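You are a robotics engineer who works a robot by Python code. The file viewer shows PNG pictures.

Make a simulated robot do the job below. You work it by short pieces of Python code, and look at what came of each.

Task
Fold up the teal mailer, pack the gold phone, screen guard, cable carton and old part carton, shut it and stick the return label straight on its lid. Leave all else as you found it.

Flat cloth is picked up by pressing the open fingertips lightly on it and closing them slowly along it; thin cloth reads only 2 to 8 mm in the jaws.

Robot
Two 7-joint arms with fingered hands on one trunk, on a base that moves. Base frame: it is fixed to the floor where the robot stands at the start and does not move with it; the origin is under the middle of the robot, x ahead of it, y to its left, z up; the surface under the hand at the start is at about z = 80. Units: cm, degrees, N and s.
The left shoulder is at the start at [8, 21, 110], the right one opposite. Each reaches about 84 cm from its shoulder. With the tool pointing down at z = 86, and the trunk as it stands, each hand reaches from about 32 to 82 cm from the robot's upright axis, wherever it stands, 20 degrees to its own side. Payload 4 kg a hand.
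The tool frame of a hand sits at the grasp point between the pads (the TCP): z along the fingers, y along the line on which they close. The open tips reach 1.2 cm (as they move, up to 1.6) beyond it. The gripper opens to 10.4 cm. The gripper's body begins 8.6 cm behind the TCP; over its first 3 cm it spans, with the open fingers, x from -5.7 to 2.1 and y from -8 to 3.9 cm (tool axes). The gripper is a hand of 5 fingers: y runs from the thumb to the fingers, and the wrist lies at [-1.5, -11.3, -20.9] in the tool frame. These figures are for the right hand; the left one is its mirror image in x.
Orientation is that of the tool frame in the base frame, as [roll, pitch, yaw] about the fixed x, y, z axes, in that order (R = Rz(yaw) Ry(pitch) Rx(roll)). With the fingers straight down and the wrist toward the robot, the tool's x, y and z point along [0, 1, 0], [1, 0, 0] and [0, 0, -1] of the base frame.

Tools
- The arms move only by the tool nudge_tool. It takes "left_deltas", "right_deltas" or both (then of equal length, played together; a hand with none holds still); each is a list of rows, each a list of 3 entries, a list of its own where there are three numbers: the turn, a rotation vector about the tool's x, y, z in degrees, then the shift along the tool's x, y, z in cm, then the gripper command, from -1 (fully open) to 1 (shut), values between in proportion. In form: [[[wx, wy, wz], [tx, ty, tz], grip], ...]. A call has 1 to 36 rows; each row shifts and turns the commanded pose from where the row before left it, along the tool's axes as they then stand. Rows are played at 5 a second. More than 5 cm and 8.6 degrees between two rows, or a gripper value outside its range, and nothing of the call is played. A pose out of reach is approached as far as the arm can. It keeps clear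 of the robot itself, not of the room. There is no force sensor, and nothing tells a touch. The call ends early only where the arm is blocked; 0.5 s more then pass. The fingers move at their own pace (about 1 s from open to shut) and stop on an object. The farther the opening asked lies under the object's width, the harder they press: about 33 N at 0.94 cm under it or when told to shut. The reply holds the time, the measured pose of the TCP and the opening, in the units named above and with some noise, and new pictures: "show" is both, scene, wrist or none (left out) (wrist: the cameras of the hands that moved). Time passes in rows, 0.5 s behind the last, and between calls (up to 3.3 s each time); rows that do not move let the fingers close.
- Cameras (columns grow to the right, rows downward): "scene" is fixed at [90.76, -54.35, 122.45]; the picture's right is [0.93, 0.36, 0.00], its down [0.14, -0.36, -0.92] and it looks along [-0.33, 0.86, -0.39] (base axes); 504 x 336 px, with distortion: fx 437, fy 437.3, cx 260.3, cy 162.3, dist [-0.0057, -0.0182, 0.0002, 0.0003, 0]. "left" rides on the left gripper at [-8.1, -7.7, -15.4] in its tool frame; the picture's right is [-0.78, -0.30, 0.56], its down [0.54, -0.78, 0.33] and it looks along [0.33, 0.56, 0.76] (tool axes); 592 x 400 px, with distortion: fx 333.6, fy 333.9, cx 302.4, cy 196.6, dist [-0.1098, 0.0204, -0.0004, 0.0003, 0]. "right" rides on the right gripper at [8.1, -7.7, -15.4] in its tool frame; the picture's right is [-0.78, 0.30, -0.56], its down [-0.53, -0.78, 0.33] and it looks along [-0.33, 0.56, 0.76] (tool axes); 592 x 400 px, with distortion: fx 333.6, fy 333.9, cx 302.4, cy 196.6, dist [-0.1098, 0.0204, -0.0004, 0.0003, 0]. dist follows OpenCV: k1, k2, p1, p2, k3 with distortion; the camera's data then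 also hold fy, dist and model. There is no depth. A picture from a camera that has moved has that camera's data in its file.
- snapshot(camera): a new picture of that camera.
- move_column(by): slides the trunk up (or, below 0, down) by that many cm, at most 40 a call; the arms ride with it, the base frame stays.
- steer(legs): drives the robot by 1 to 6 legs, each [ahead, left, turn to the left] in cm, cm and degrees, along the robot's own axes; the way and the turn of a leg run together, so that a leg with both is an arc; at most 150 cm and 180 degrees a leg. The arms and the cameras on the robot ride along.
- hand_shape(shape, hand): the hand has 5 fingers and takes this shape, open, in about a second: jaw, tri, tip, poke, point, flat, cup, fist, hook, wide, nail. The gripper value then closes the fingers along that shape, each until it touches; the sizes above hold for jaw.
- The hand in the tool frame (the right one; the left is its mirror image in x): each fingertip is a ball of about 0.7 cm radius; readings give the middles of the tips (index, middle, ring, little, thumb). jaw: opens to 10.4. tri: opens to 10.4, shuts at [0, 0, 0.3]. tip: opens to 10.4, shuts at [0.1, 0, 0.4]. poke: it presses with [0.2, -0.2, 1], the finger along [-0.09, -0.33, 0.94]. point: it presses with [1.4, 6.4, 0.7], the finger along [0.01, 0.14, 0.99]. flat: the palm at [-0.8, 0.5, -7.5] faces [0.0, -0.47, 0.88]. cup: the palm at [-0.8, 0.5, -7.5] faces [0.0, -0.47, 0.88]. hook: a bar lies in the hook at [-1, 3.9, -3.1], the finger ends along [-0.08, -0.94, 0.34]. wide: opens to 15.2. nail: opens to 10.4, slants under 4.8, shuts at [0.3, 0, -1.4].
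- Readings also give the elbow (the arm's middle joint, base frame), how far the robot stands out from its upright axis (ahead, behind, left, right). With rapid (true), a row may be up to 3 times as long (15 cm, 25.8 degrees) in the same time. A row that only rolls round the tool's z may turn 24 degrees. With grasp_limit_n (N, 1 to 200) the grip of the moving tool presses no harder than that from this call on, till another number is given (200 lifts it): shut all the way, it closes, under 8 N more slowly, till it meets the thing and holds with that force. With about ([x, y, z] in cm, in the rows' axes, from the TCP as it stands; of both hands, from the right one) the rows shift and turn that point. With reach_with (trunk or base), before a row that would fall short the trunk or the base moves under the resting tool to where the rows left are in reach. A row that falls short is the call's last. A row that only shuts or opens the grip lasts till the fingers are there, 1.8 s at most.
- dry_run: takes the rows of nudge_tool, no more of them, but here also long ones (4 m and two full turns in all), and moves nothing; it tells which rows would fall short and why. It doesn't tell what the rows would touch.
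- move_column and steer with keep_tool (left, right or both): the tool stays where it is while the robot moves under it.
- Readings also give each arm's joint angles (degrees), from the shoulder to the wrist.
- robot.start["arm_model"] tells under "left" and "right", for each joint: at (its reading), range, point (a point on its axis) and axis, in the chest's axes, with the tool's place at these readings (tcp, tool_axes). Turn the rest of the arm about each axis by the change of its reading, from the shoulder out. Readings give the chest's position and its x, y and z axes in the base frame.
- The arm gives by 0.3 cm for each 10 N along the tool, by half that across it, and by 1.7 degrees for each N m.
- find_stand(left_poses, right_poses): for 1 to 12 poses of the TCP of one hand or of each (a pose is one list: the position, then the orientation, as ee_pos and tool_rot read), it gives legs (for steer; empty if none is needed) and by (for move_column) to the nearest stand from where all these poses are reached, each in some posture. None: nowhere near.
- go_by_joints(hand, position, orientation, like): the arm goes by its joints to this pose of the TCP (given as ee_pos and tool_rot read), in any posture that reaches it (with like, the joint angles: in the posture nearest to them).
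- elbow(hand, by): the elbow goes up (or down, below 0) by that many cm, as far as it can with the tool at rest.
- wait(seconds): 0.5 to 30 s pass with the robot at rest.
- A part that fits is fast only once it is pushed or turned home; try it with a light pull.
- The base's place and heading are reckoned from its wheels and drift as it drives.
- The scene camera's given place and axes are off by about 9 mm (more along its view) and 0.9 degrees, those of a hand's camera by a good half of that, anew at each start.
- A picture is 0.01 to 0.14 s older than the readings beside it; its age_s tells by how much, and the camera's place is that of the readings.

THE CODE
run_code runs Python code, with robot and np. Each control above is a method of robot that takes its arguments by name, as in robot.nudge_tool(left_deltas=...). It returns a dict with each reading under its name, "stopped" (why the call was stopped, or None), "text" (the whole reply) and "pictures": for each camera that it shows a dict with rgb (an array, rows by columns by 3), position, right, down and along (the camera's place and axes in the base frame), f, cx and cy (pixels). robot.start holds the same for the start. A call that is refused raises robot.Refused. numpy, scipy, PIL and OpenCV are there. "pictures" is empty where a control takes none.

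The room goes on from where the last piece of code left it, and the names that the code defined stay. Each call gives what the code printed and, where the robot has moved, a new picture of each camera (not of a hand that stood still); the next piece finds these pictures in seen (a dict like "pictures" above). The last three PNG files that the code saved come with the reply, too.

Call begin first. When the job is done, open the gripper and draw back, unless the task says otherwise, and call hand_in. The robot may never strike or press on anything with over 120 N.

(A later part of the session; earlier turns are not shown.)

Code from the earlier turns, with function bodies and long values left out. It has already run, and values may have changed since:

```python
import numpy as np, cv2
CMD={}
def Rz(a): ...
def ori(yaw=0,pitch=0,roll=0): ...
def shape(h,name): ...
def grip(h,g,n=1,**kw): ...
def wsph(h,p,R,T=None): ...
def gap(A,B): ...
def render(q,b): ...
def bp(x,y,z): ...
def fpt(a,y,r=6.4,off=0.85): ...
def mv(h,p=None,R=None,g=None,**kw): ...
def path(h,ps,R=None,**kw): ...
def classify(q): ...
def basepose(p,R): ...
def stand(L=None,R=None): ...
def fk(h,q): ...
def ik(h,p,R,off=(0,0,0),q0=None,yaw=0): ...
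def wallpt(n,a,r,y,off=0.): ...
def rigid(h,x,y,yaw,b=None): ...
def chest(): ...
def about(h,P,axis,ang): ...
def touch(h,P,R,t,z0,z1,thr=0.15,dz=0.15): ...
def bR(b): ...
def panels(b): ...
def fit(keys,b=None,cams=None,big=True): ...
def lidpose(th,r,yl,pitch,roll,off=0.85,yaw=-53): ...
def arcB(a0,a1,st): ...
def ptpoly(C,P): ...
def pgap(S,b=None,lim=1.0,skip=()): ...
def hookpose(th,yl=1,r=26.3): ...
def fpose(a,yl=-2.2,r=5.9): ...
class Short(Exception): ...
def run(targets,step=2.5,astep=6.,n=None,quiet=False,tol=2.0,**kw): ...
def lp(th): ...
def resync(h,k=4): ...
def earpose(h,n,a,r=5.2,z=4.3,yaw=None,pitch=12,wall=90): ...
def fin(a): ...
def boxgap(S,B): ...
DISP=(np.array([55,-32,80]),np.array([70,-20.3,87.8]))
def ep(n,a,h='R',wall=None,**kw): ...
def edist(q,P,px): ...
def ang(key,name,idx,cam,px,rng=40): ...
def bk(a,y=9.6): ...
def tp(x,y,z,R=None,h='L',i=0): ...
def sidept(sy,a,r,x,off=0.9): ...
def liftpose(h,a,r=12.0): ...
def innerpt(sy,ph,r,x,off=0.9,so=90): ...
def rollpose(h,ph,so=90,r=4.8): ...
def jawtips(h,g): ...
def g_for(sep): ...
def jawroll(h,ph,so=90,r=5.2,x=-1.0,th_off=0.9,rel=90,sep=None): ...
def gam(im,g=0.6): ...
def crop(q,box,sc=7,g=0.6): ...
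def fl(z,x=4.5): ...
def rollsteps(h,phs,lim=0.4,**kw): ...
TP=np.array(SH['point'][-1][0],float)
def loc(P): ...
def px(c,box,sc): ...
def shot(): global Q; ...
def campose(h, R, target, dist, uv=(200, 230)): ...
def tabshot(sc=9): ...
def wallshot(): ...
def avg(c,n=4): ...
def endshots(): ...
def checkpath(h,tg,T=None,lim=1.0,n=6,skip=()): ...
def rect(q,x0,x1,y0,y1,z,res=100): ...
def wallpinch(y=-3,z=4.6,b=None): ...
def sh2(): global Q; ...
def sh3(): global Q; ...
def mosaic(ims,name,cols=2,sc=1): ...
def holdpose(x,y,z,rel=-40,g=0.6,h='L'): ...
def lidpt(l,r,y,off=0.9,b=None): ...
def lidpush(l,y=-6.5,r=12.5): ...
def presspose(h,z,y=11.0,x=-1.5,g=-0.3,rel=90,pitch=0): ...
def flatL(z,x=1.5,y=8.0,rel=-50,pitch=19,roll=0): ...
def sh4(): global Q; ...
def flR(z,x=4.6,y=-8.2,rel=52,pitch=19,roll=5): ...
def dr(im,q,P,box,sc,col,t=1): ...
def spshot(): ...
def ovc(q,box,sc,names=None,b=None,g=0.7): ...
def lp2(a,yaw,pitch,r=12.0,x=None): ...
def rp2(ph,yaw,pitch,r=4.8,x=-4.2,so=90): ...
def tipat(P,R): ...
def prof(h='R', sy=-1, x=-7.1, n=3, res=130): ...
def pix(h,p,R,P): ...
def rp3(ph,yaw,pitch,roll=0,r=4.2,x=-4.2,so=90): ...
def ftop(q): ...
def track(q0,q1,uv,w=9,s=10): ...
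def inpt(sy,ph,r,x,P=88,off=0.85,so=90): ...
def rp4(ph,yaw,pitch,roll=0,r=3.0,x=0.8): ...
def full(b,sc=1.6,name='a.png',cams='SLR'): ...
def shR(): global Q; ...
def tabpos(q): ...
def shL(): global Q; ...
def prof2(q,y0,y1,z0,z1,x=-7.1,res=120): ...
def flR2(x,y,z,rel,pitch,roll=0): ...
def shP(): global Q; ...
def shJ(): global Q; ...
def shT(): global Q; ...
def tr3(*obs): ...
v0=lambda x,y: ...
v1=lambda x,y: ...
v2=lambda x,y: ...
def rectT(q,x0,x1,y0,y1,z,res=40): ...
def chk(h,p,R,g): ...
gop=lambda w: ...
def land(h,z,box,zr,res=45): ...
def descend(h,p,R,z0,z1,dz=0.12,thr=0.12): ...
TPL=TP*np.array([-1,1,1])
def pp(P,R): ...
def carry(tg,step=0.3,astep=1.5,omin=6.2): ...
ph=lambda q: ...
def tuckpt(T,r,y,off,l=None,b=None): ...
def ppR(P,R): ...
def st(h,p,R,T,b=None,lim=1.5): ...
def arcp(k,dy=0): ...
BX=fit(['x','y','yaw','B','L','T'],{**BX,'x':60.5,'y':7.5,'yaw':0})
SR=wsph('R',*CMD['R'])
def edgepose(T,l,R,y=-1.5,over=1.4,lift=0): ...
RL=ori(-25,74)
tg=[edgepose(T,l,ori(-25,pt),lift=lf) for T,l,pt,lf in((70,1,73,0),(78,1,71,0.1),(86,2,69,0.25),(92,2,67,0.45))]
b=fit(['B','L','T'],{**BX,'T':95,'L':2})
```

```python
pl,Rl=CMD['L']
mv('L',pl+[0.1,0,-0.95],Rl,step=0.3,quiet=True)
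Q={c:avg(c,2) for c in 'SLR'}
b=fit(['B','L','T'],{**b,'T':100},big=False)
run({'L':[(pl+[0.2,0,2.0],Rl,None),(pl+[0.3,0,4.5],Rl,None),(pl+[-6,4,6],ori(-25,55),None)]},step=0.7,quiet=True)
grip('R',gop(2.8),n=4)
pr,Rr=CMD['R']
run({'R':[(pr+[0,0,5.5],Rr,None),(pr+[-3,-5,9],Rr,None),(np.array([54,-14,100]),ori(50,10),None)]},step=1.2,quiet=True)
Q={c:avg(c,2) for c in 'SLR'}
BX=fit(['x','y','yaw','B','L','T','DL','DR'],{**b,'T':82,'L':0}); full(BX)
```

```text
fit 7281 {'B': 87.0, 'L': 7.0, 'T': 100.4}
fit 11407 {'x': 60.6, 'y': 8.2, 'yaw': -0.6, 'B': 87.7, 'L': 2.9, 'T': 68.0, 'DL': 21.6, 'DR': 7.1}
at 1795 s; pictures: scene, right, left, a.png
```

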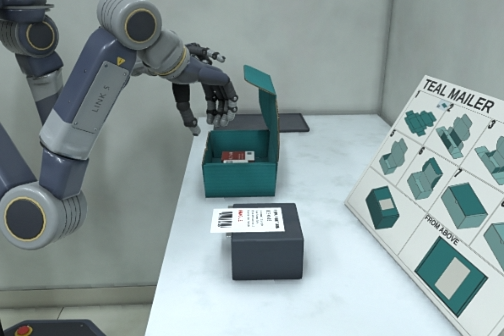

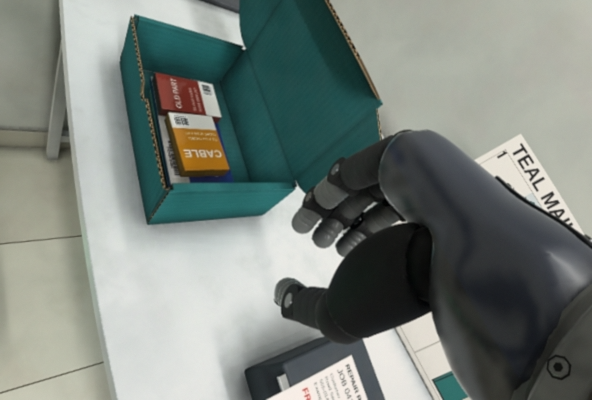

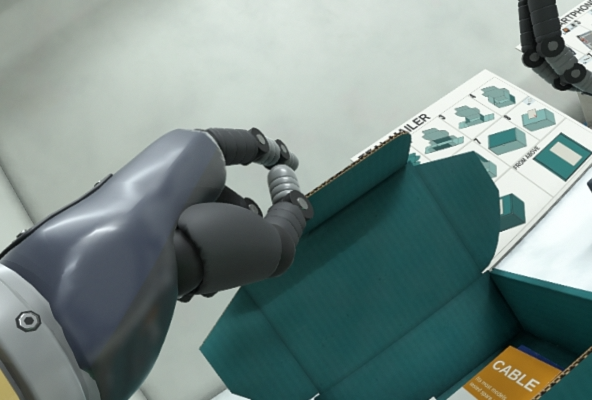

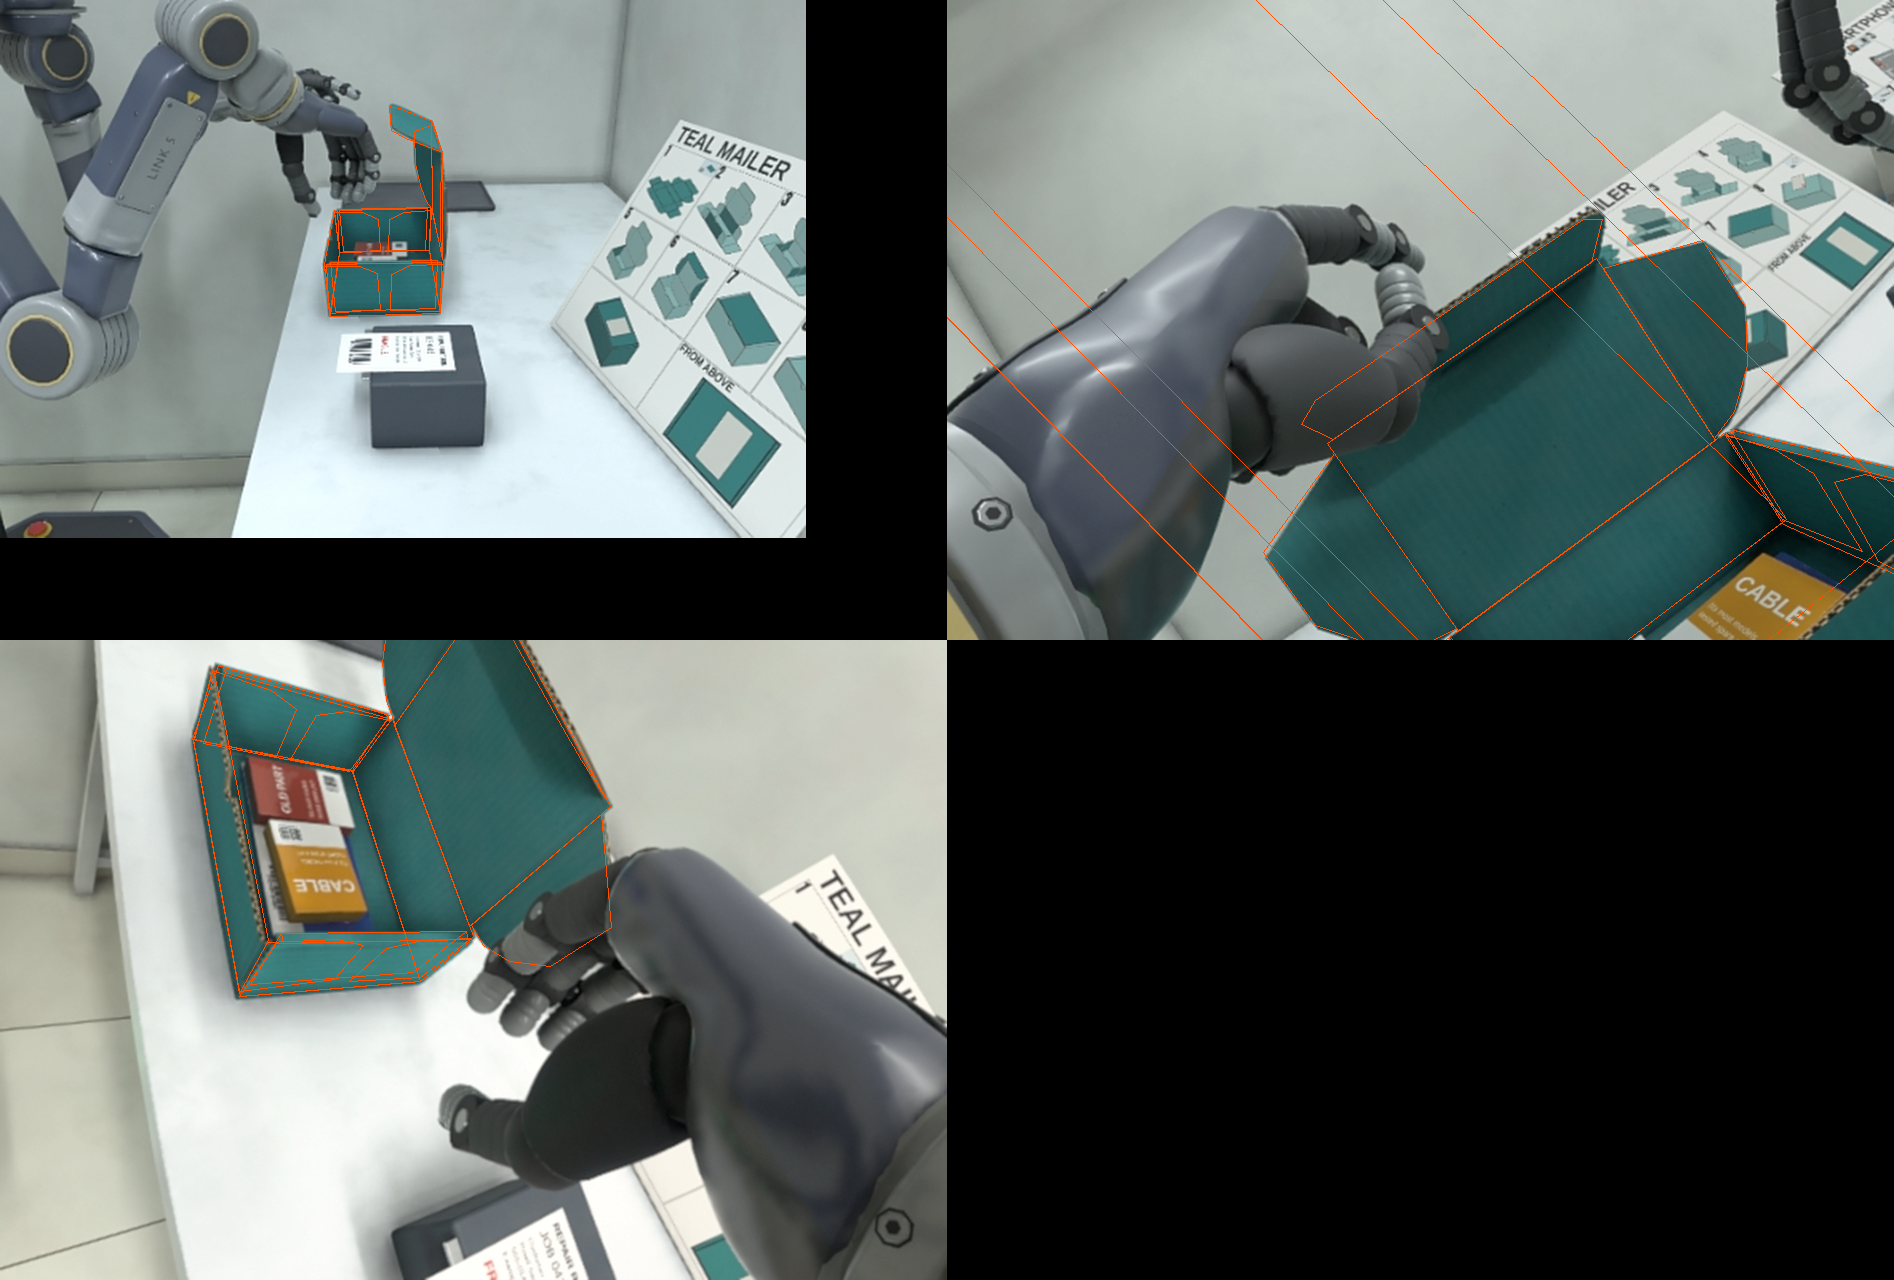

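```python
def lidaxes(l,b=None):
    b=b or BX; a=np.radians(b['B']+l); Z=Rz(b['yaw'])
    return Z@np.array([np.cos(a),0,np.sin(a)]),Z@np.array([0,1,0]),Z@np.array([-np.sin(a),0,np.cos(a)])
def flapax(h,D,l):
    s=1 if h=='L' else -1; er,ey_,ei=lidaxes(l); D=np.radians(D)
    return er,s*ey_*np.cos(D)+ei*np.sin(D),s*ey_*np.sin(D)-ei*np.cos(D)   # along hinge, along width, outer normal
def flappt(h,D,l,r,w,off):
    s=1 if h=='L' else -1; er,ew,eo=flapax(h,D,l); return lidpt(l,r,s*10.35,0)+ew*w+eo*off
def dustpose(h,D,l,yin,pt,r=10.0,over=1.7,gap_=0,ball=None):
    s=1 if h=='L' else -1; R=ori(BX['yaw']-s*yin,pt); d=R@np.array([0,0.14,0.99]); er,ew,eo=flapax(h,D,l)
    E=flappt(h,D,l,r,6.5,0); n=np.cross(d,er); n/=np.linalg.norm(n); n*=np.sign(n@(s*lidaxes(l)[1]))
    P=E+n*(0.9+gap_)+d*over
    k=(P-E)@eo
    if k<0.87+gap_ and D>45: P=P+eo*(0.87+gap_-k)
    if ball is not None: P=flappt(h,D,l,ball[0],ball[1],0.87+gap_)
    return (P-R@(TPL if h=='L' else TP)[0],R,None)
L0=BX['L']
seq=[(None,L0,10,55,None),(35,L0,10,55,None),(55,L0,12,52,None),(75,L0,22,48,None),(93,L0,35,45,None),(93,25,40,35,(9.6,5.0)),(93,45,45,25,(10.2,4.5)),(93,58,45,20,(10.8,4.0))]
for D,l,yi,pt,ball in seq:
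    o={}
    for h in 'LR':
        D_=BX['D'+h] if D is None else D
        p,R,_=dustpose(h,D_,l,yi,pt,ball=ball); o[h]=wsph(h,p,R,TPL if h=='L' else TP)
        b_={**BX,'L':l,'D'+h:D_}
        print(h,round(D_),round(l),np.round(loc(p+R@(TPL if h=='L' else TP)[0]),1),st(h,p,R,TPL if h=='L' else TP,b_,lim=1.2),'disp %.1f'%boxgap(o[h],DISP)[0])
    print('   other',round(gap(o['L'],o['R'])[0],1))
```

```text
L 22 3 [ 6.9 17.  16.6] ({'DL': (-0.0, 'ix4')}, (0.0, [58, 18, -43, 96, 69, -27, -51]), 'minz 89.5') disp 41.3
R 7 3 [  8.5 -17.4  16.6] ({'DR': (-0.0, 'ix4')}, (0.01, [-2, 13, -8, 98, 1, -19, 0]), 'minz 89.6') disp 5.9
   other 22.9
L 35 3 [ 5.6 16.3 16.6] ({'DL': (-0.0, 'ix4')}, (0.0, [60, 14, -44, 99, 67, -28, -51]), 'minz 89.5') disp 40.9
R 35 3 [  5.6 -16.3  16.6] ({'DR': (-0.0, 'ix4')}, (0.01, [1, 8, -14, 103, -9, -20, 10]), 'minz 89.5') disp 7.5
   other 21.1
L 55 3 [ 4.  14.6 16.5] ({'DL': (-0.0, 'ix4')}, (0.0, [61, 12, -44, 104, 60, -34, -46]), 'minz 90.9') disp 40.7
R 55 3 [  4.  -14.6  16.5] ({'DR': (-0.0, 'ix4')}, (0.01, [5, 7, -20, 107, -8, -25, 9]), 'minz 90.9') disp 8.8
   other 19.3
L 75 3 [ 3.1 12.5 16.4] ({'DL': (-0.0, 'ix5')}, (0.0, [60, 18, -41, 102, 68, -46, -48]), 'minz 91.9') disp 41.2
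R 75 3 [  3.1 -12.5  16.4] ({'DR': (-0.0, 'ix5')}, (0.0, [11, 11, -23, 108, 20, -34, -14]), 'minz 91.9') disp 9.5
   other 22.7
L 93 3 [ 2.8 11.  16.3] ({'DL': (-0.0, 'ix5')}, (0.0, [56, 27, -36, 93, 81, -58, -55]), 'minz 92.2') disp 39.7
R 93 3 [  2.8 -11.   16.3] ({'DR': (0.0, 'ix5')}, (0.0, [16, 18, -21, 104, 46, -46, -34]), 'minz 92.2') disp 8.6
   other 20.5
L 93 25 [-0.6 11.  14.3] ({'DL': (-0.0, 'ix5')}, (0.0, [60, 30, -38, 96, 77, -70, -49]), 'minz 91.6') disp 39.3
R 93 25 [ -0.6 -11.   14.3] ({'DR': (-0.0, 'ix5')}, (0.0, [19, 19, -22, 108, 44, -62, -31]), 'minz 91.6') disp 9.6
   other 20.5
L 93 45 [-2.5 11.  11.8] ({'DL': (-0.0, 'ix5')}, (0.0, [60, 36, -40, 95, 75, -79, -47]), 'minz 90.6') disp 39.1
R 93 45 [ -2.5 -11.   11.8] ({'DR': (0.0, 'ix5')}, (0.0, [20, 24, -23, 107, 44, -75, -29]), 'minz 90.6') disp 9.0
   other 20.5
L 93 58 [-3.4 11.  10.2] ({'L': (1.2, 'ix2'), 'DL': (-0.0, 'ix5')}, (0.0, [61, 36, -42, 96, 72, -82, -44]), 'minz 89.6') disp 38.9
R 93 58 [ -3.4 -11.   10.2] ({'L': (1.2, 'ix2'), 'DR': (0.0, 'ix5')}, (0.0, [20, 25, -25, 108, 41, -79, -26]), 'minz 89.6') disp 8.6
   other 20.6
at 1795 s; pictures: none, as the robot has not moved
```

```python
shape('R','point')
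sR=dustpose('R',BX['DR'],L0,10,55,gap_=1.2); sL=dustpose('L',BX['DL'],L0,10,55,gap_=1.2)
tR=[(sR[0]+[-7,-1.5,3],sR[1],None),sR]; tL=[(sL[0]+[-7,1.5,3],sL[1],None),sL]
checkpath('R',tR,TP,lim=1.5); checkpath('L',tL,TPL,lim=1.5)
run({'L':tL,'R':tR},step=1.5,astep=5)
Q={c:avg(c,2) for c in 'SLR'}
BX=fit(['x','y','yaw','B','L','T','DL','DR'],BX,big=False); full(BX)
```

```text
{} minz 92.6 disp 8.7 tray 49.9 other 17.2 (0.0, [16, 3, -22, 115, 10, -26, -8], [10.0, -22.0, 81.0], [36.0, -19.0, 97.0])
{'DR': (1.1, 'ix4')} minz 89.6 disp 5.2 tray 46.7 other 17.5 (0.01, [1, 13, -9, 98, 7, -19, -5], [16.0, -22.0, 82.0], [43.0, -18.0, 94.0])
{} minz 92.5 disp 36.9 tray 13.7 other 19.7 (0.0, [66, 9, -36, 109, 69, -43, -52], [11.0, 24.0, 82.0], [35.0, 36.0, 97.0])
{'DL': (1.1, 'ix4')} minz 89.5 disp 42.4 tray 9.9 other 30.8 (0.0, [58, 19, -41, 95, 71, -28, -54], [14.0, 28.0, 83.0], [42.0, 34.0, 94.0])
L pos [64.36 28.29 91.34] err [-0.18 -0.17 -0.07] aerr 0.3 open 9.6 j [57, 18, -40, 96, 72, -28, -55] elb [12. 28. 83.]
R pos [ 65.78 -12.34  91.33] err [ 0.06  0.13 -0.1 ] aerr 0.3 open 9.57 j [8, 13, -18, 98, 3, -17, 1] elb [ 14. -22.  83.]
fit 1809 {'x': 60.7, 'y': 8.3, 'yaw': -1.0, 'B': 87.8, 'L': 3.9, 'T': 66.5, 'DL': 19.6, 'DR': 8.3}
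at 1802 s; pictures: scene, right, left, a.png
```

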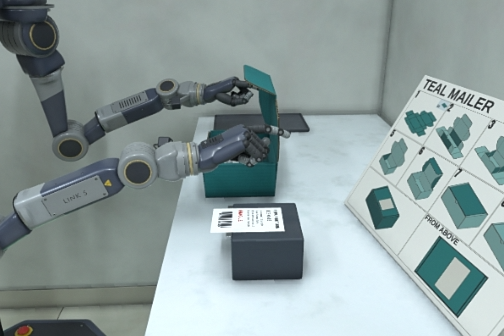

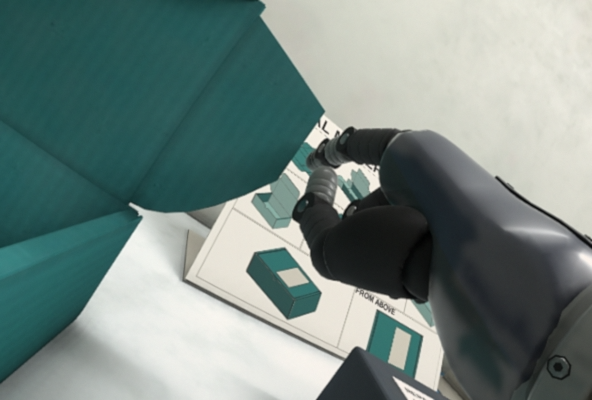

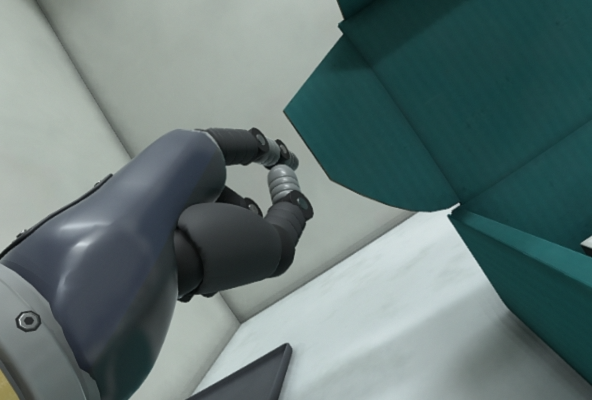

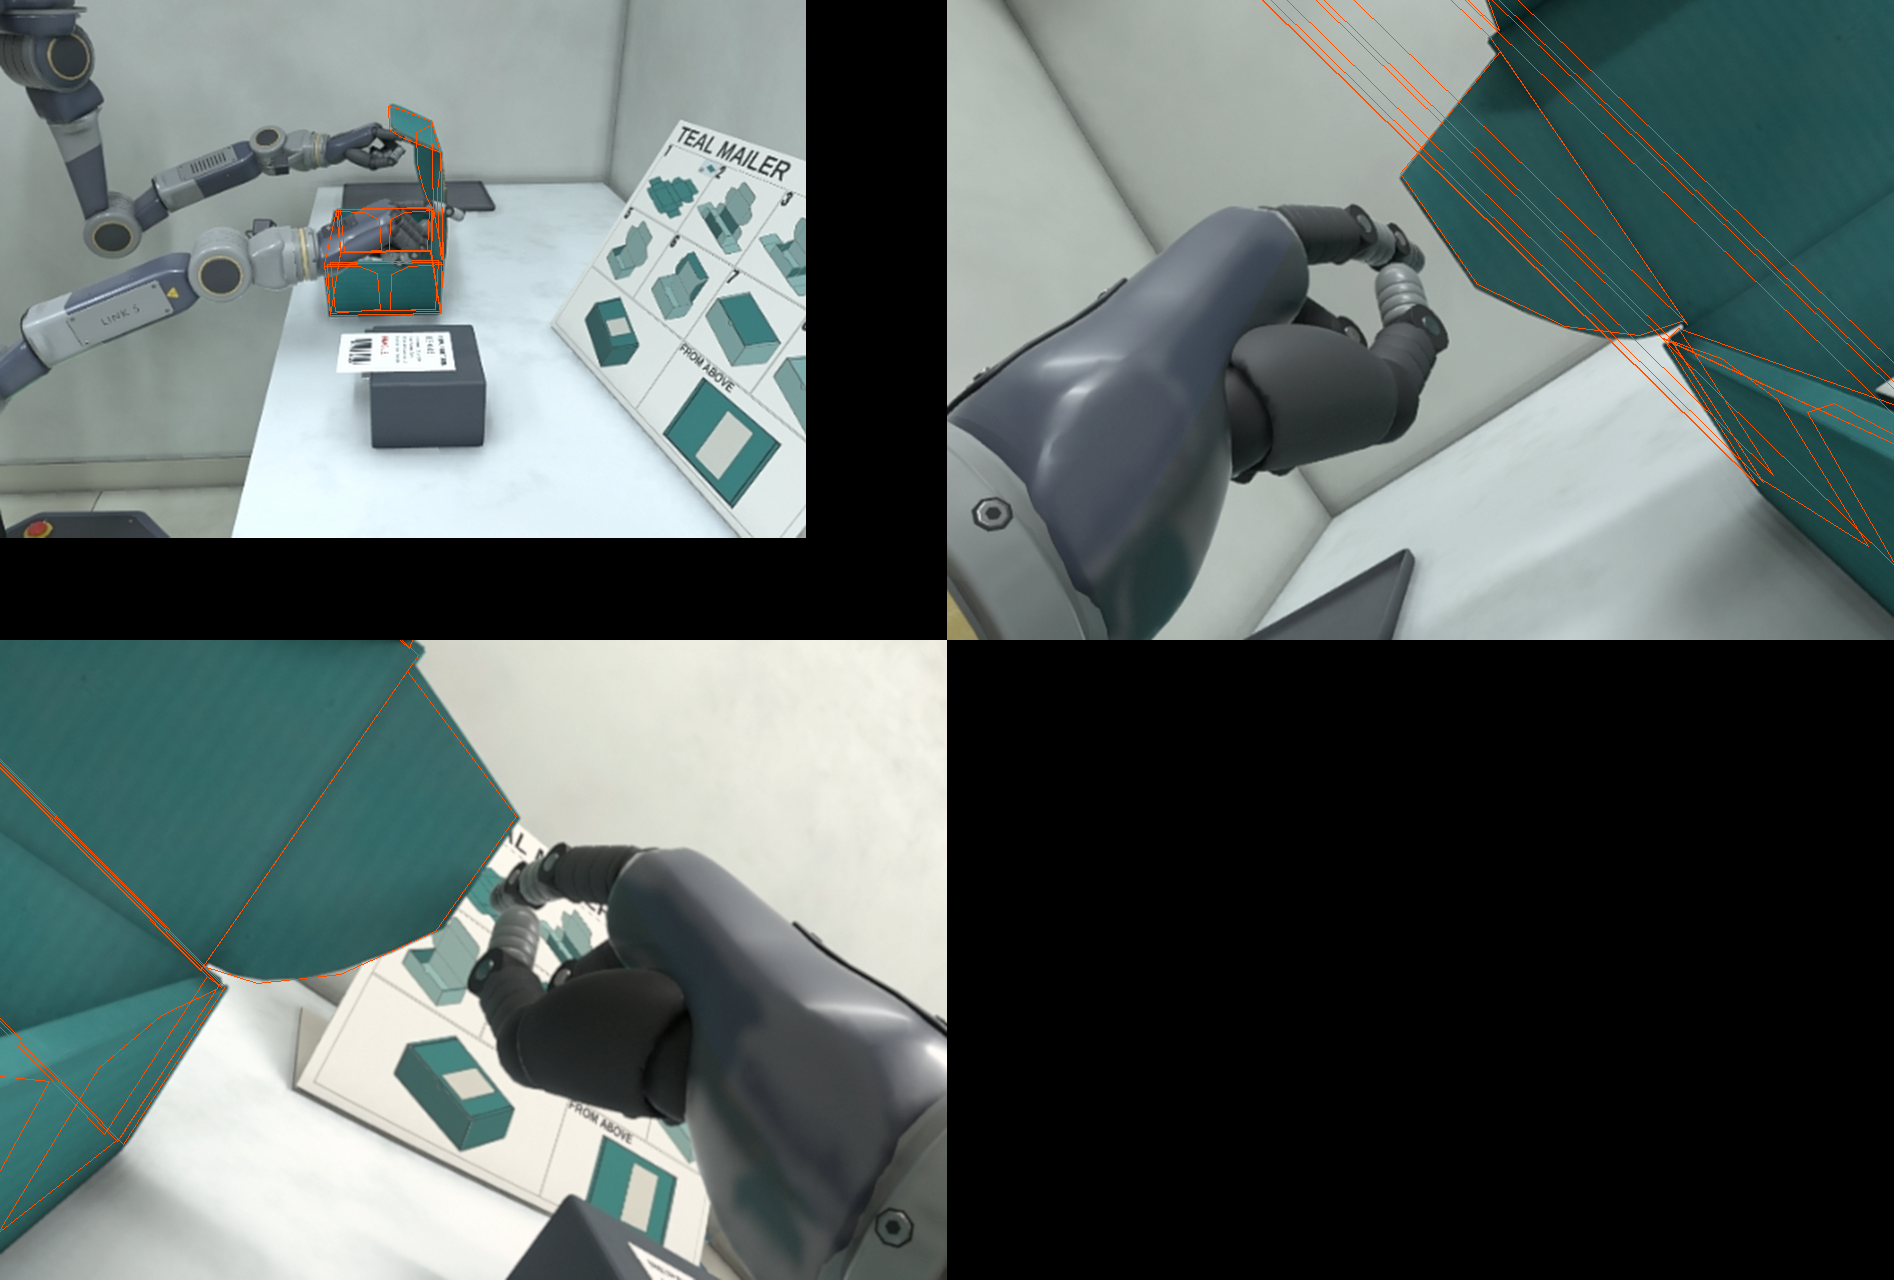

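```python
L0=BX['L']
tL=[dustpose('L',D,L0,10,55,over=2.0) for D in (20,26,33,40,46)]
tR=[dustpose('R',D,L0,10,55,over=2.0) for D in (9,20,30,39,46)]
run({'L':tL,'R':tR},step=0.35)
Q={c:avg(c,2) for c in 'SLR'}
b=fit(['x','y','yaw','B','L','DL','DR'],{**BX,'DL':45,'DR':45}); full(b)
```

```text
L pos [62.3  25.74 91.13] err [-0.04  0.01 -0.03] aerr 0.3 open 0.0 j [57, 11, -41, 101, 67, -30, -54] elb [11. 25. 82.]
R pos [61.75 -9.41 91.02] err [ 0.03 -0.16 -0.14] aerr 0.5 open 0.01 j [-6, 6, -8, 104, -18, -18, 18] elb [ 10. -21.  82.]
fit 6263 {'x': 60.1, 'y': 9.8, 'yaw': -4.9, 'B': 84.9, 'L': 6.5, 'DL': 58.5, 'DR': 26.5}
at 1806 s; pictures: scene, right, left, a.png
```

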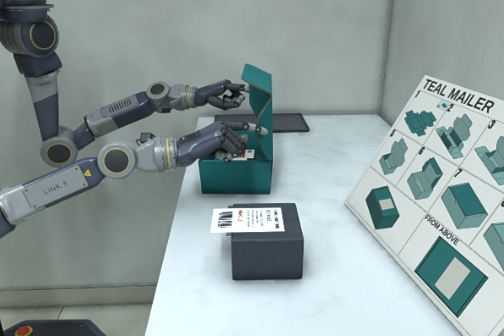

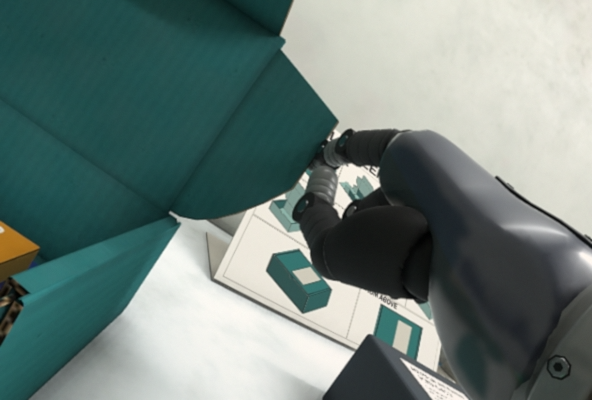

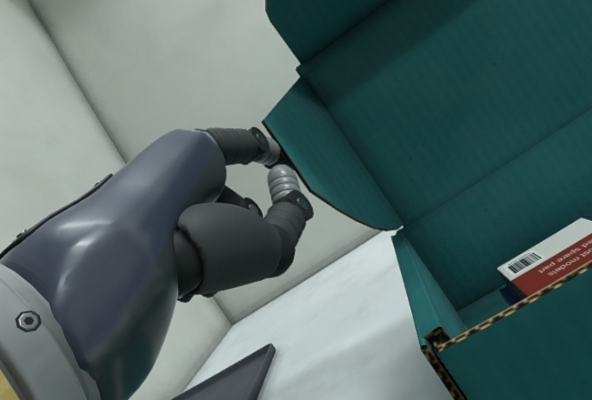

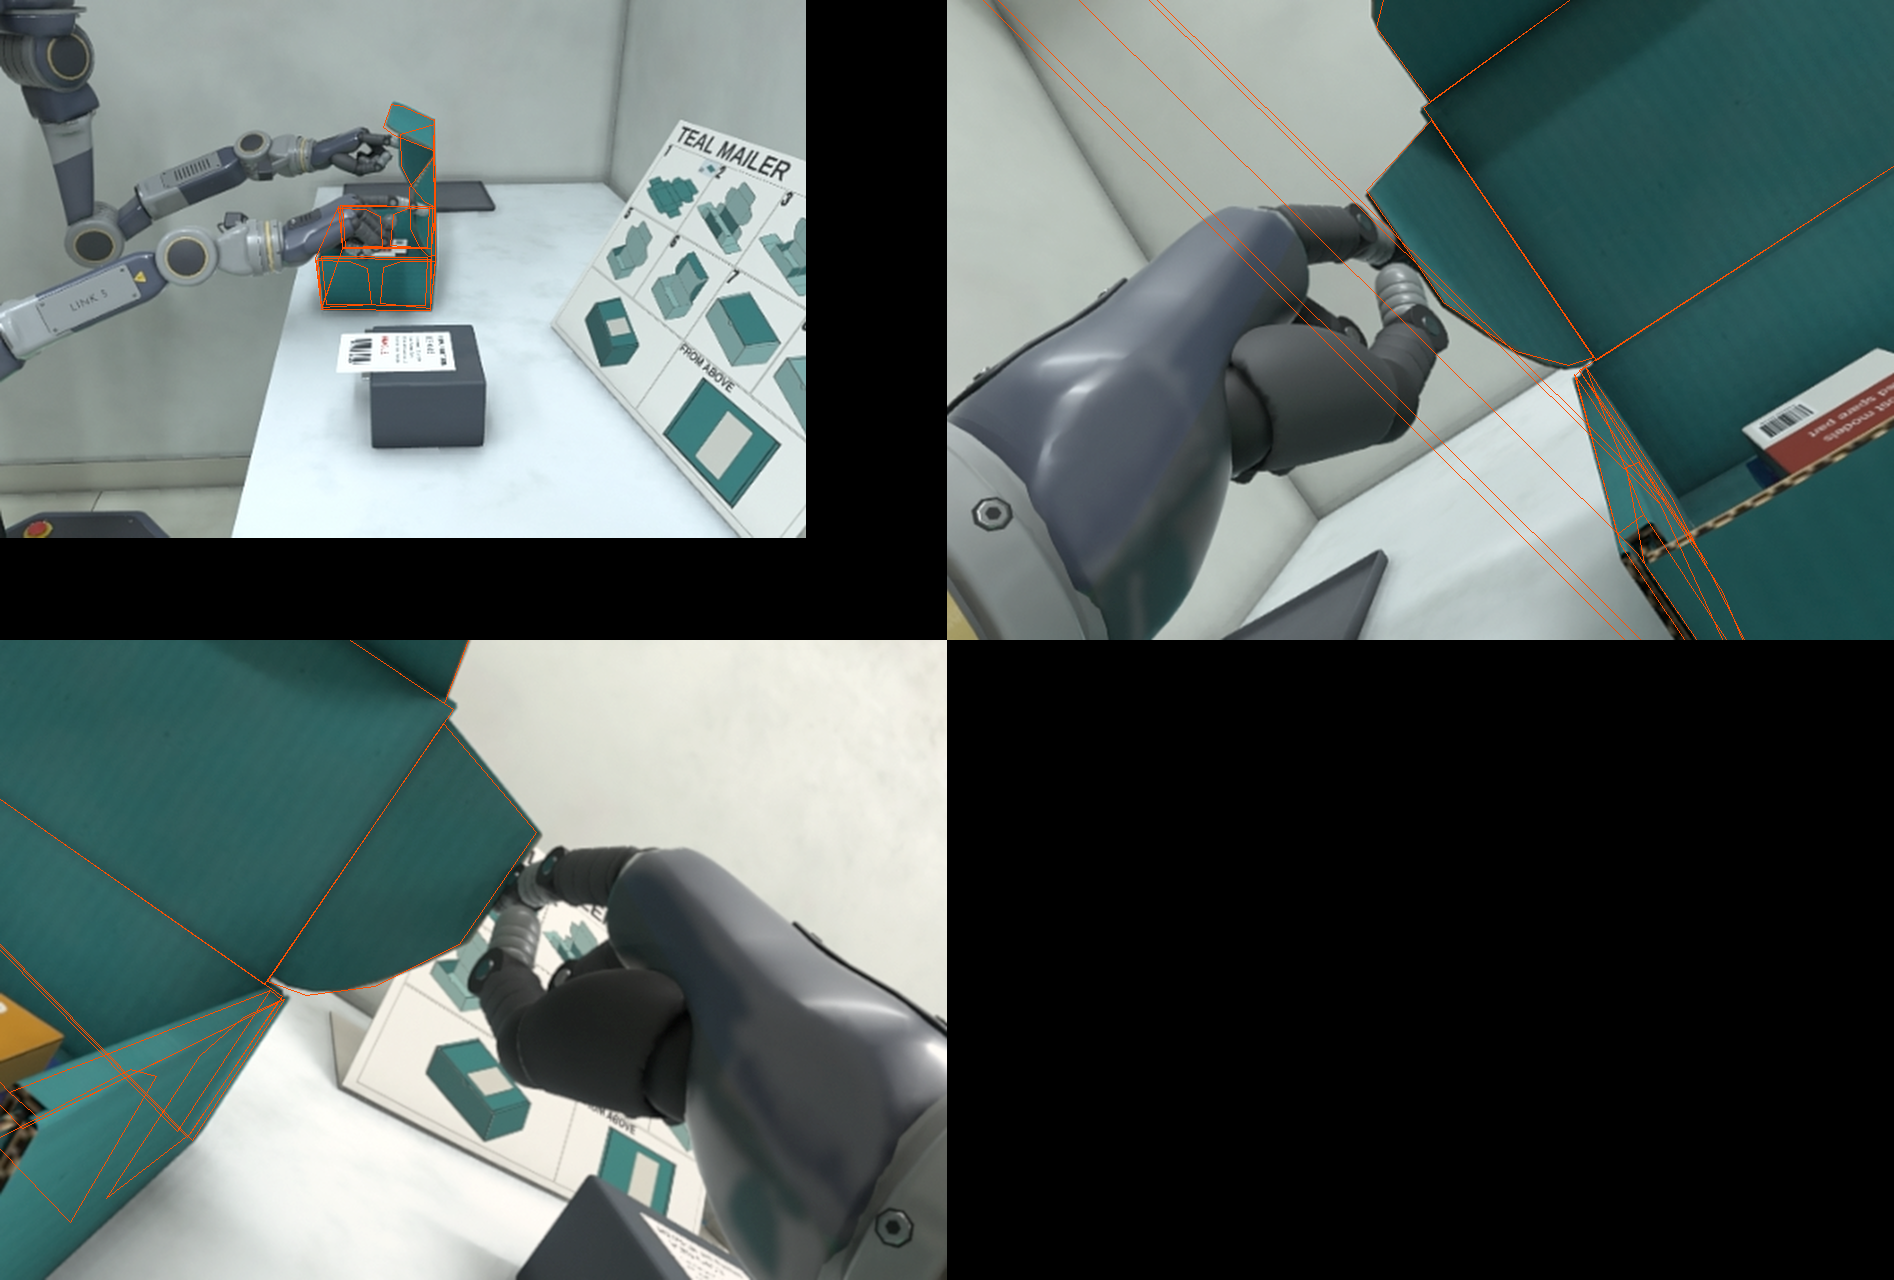

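```python
BX=b; L0=BX['L']
def tipof(h,p,R): return p+R@(TPL if h=='L' else TP)[0]
OFF={}
for h,yi in(('L',14),('R',6)):
    p,R,_=dustpose(h,BX['D'+h],L0,yi,55,over=2.0); OFF[h]=tipof(h,*CMD[h])-tipof(h,p,R); print(h,np.round(OFF[h],2))
def dp(h,*a,k=1,**kw):
    p,R,_=dustpose(h,*a,**kw); return (p+OFF[h]*k,R,None)
tR=[dp('R',D,L0,yi,55,over=2.0) for D,yi in ((34,7),(42,8),(50,9),(58,10))]
run({'R':tR},step=0.35)
Q={c:avg(c,2) for c in 'SLR'}
b=fit(['x','y','yaw','B','L','DL','DR'],{**BX,'DR':55}); full(b)
```

```text
L [0.06 0.06 0.02]
R [-0.37  0.35 -0.04]
R pos [59.32 -6.27 91.09] err [ 0.07  0.04 -0.01] aerr 0.5 open 0.01 j [-20, 4, -4, 106, -52, -25, 48] elb [  9. -21.  82.]
fit 9523 {'x': 59.5, 'y': 10.4, 'yaw': -4.6, 'B': 83.2, 'L': 4.7, 'DL': 64.4, 'DR': 55.0}
at 1809 s; pictures: scene, right, a.png
```

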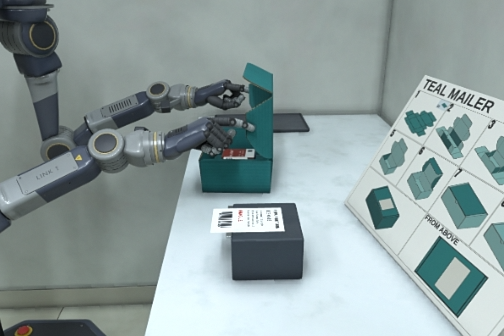

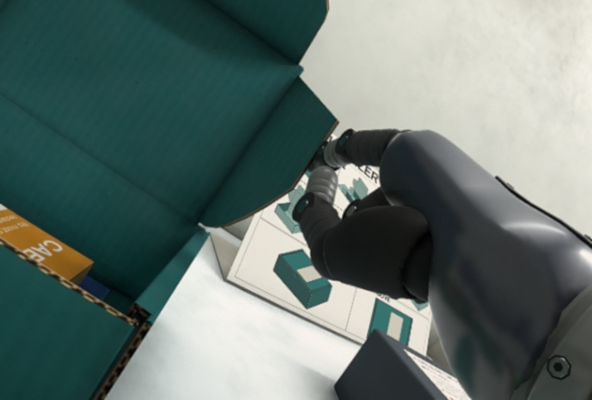

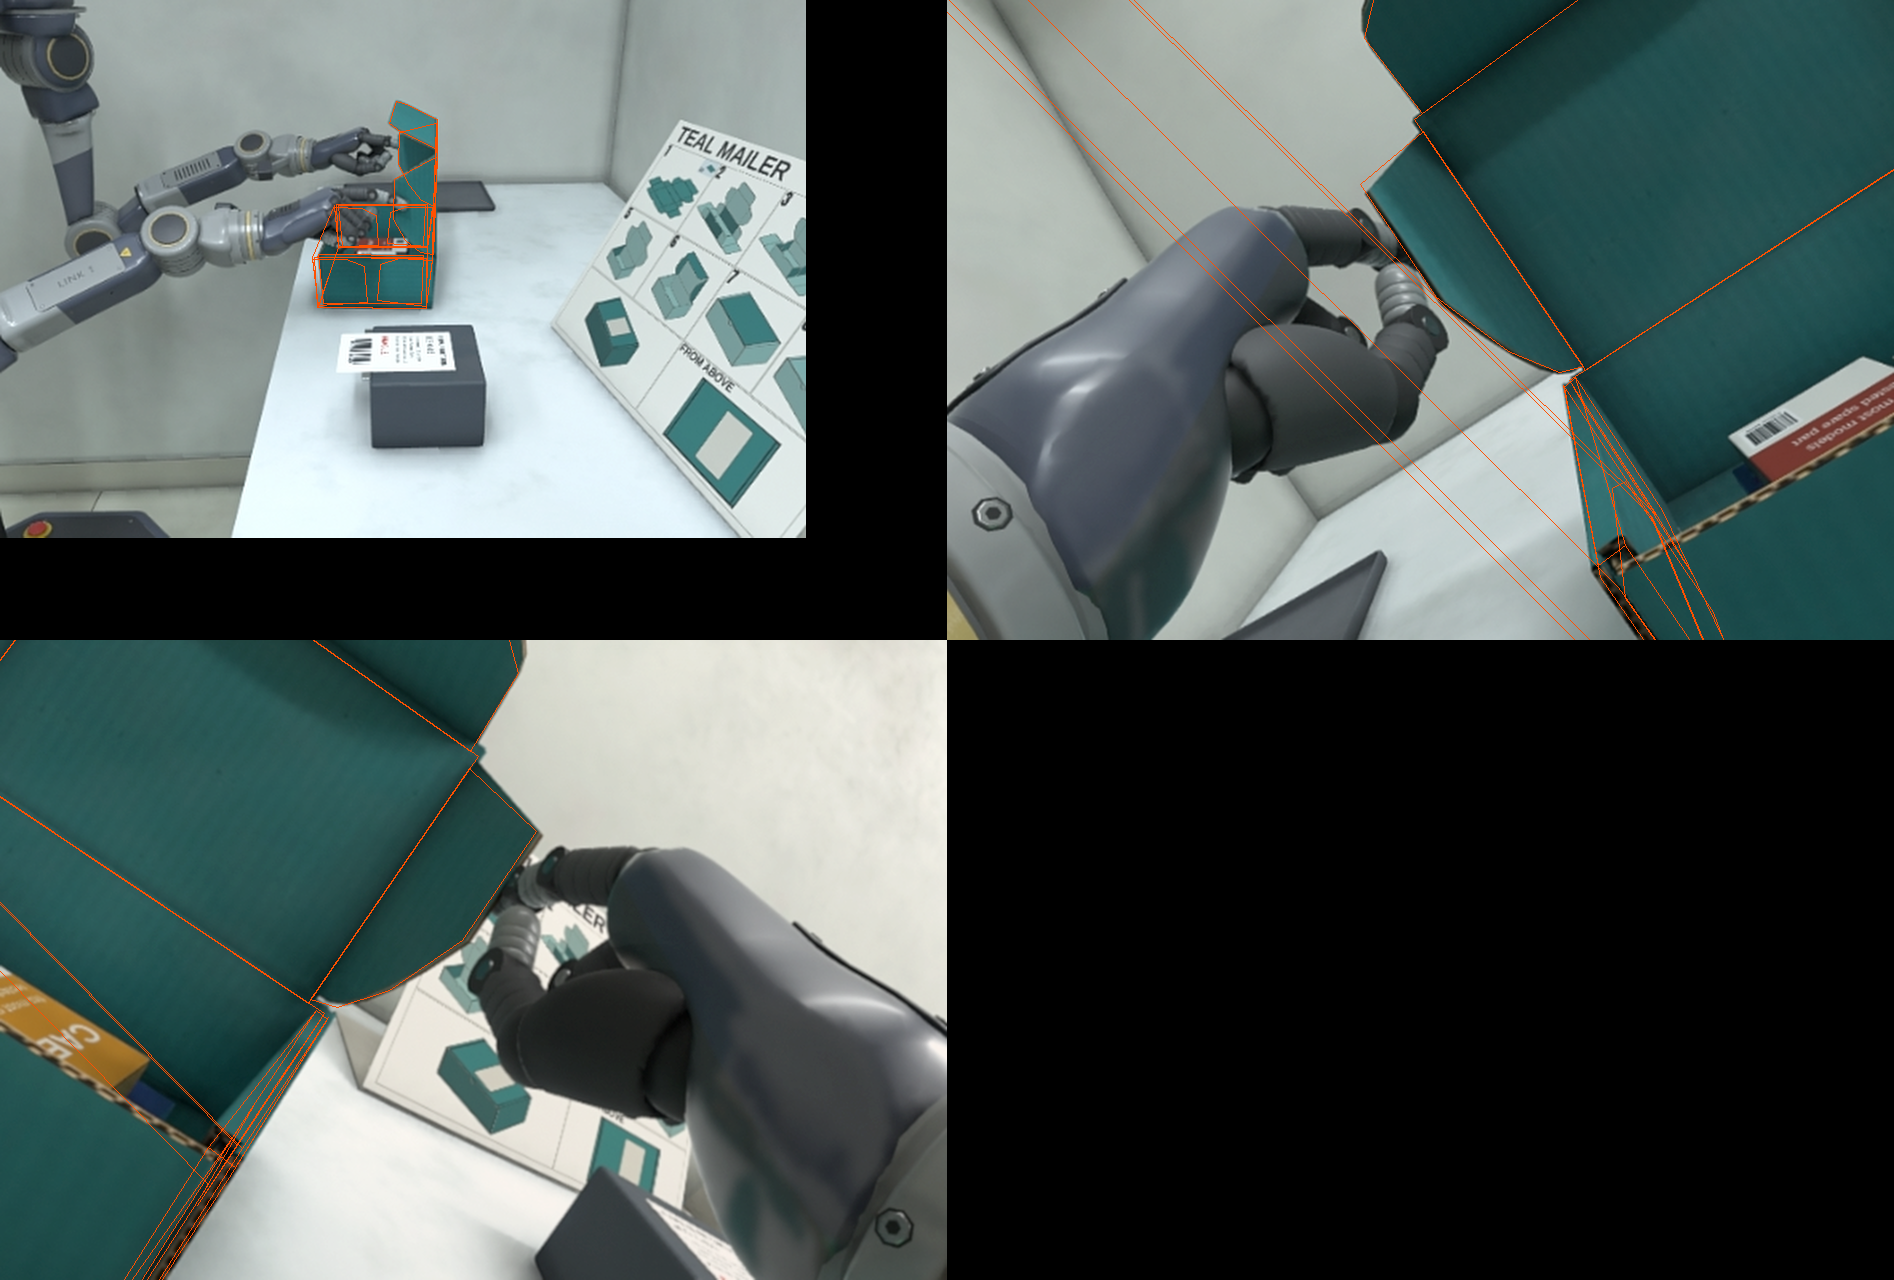

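```python
BX=fit(['y','yaw','L','DL','DR'],{**b,'x':60.0,'B':86.5,'L':2},big=False); L0=BX['L']
for h,yi in(('L',14),('R',10)):
    p,R,_=dustpose(h,BX['D'+h],L0,yi,55,over=2.0); OFF[h]=tipof(h,*CMD[h])-tipof(h,p,R); print(h,np.round(OFF[h],2))
tL=[dp('L',D,L0,yi,pt,over=2.0,k=k) for D,yi,pt,k in ((68,18,53,1),(75,23,50,0.8),(82,29,47,0.5),(88,35,45,0.3))]
tR=[dp('R',D,L0,yi,pt,over=2.0,k=k) for D,yi,pt,k in ((65,16,53,1),(73,22,50,0.8),(81,29,47,0.5),(88,35,45,0.3))]
run({'L':tL,'R':tR},step=0.6,astep=2.5)
Q={c:avg(c,2) for c in 'SLR'}
b=fit(['x','y','yaw','L','DL','DR'],{**BX,'DL':88,'DR':88}); full(b)
```

```text
fit 9445 {'y': 10.3, 'yaw': -4.8, 'L': 2.0, 'DL': 65.2, 'DR': 55.2}
L [ 0.3   0.16 -0.28]
R [-0.76  0.1  -0.32]
L pos [61.9  25.36 91.65] err [-0.12 -0.07 -0.13] aerr 0.4 open 0.0 j [60, 35, -42, 85, 92, -59, -61] elb [16. 35. 86.]
R pos [59.33 -4.69 91.62] err [ 0.17  0.1  -0.15] aerr 0.2 open 9.58 j [4, 13, -13, 108, 34, -42, -27] elb [ 13. -22.  82.]
fit 17688 {'x': 60.2, 'y': 10.6, 'yaw': -3.7, 'L': 3.5, 'DL': 92.4, 'DR': 83.7}
at 1813 s; pictures: scene, right, left, a.png
```

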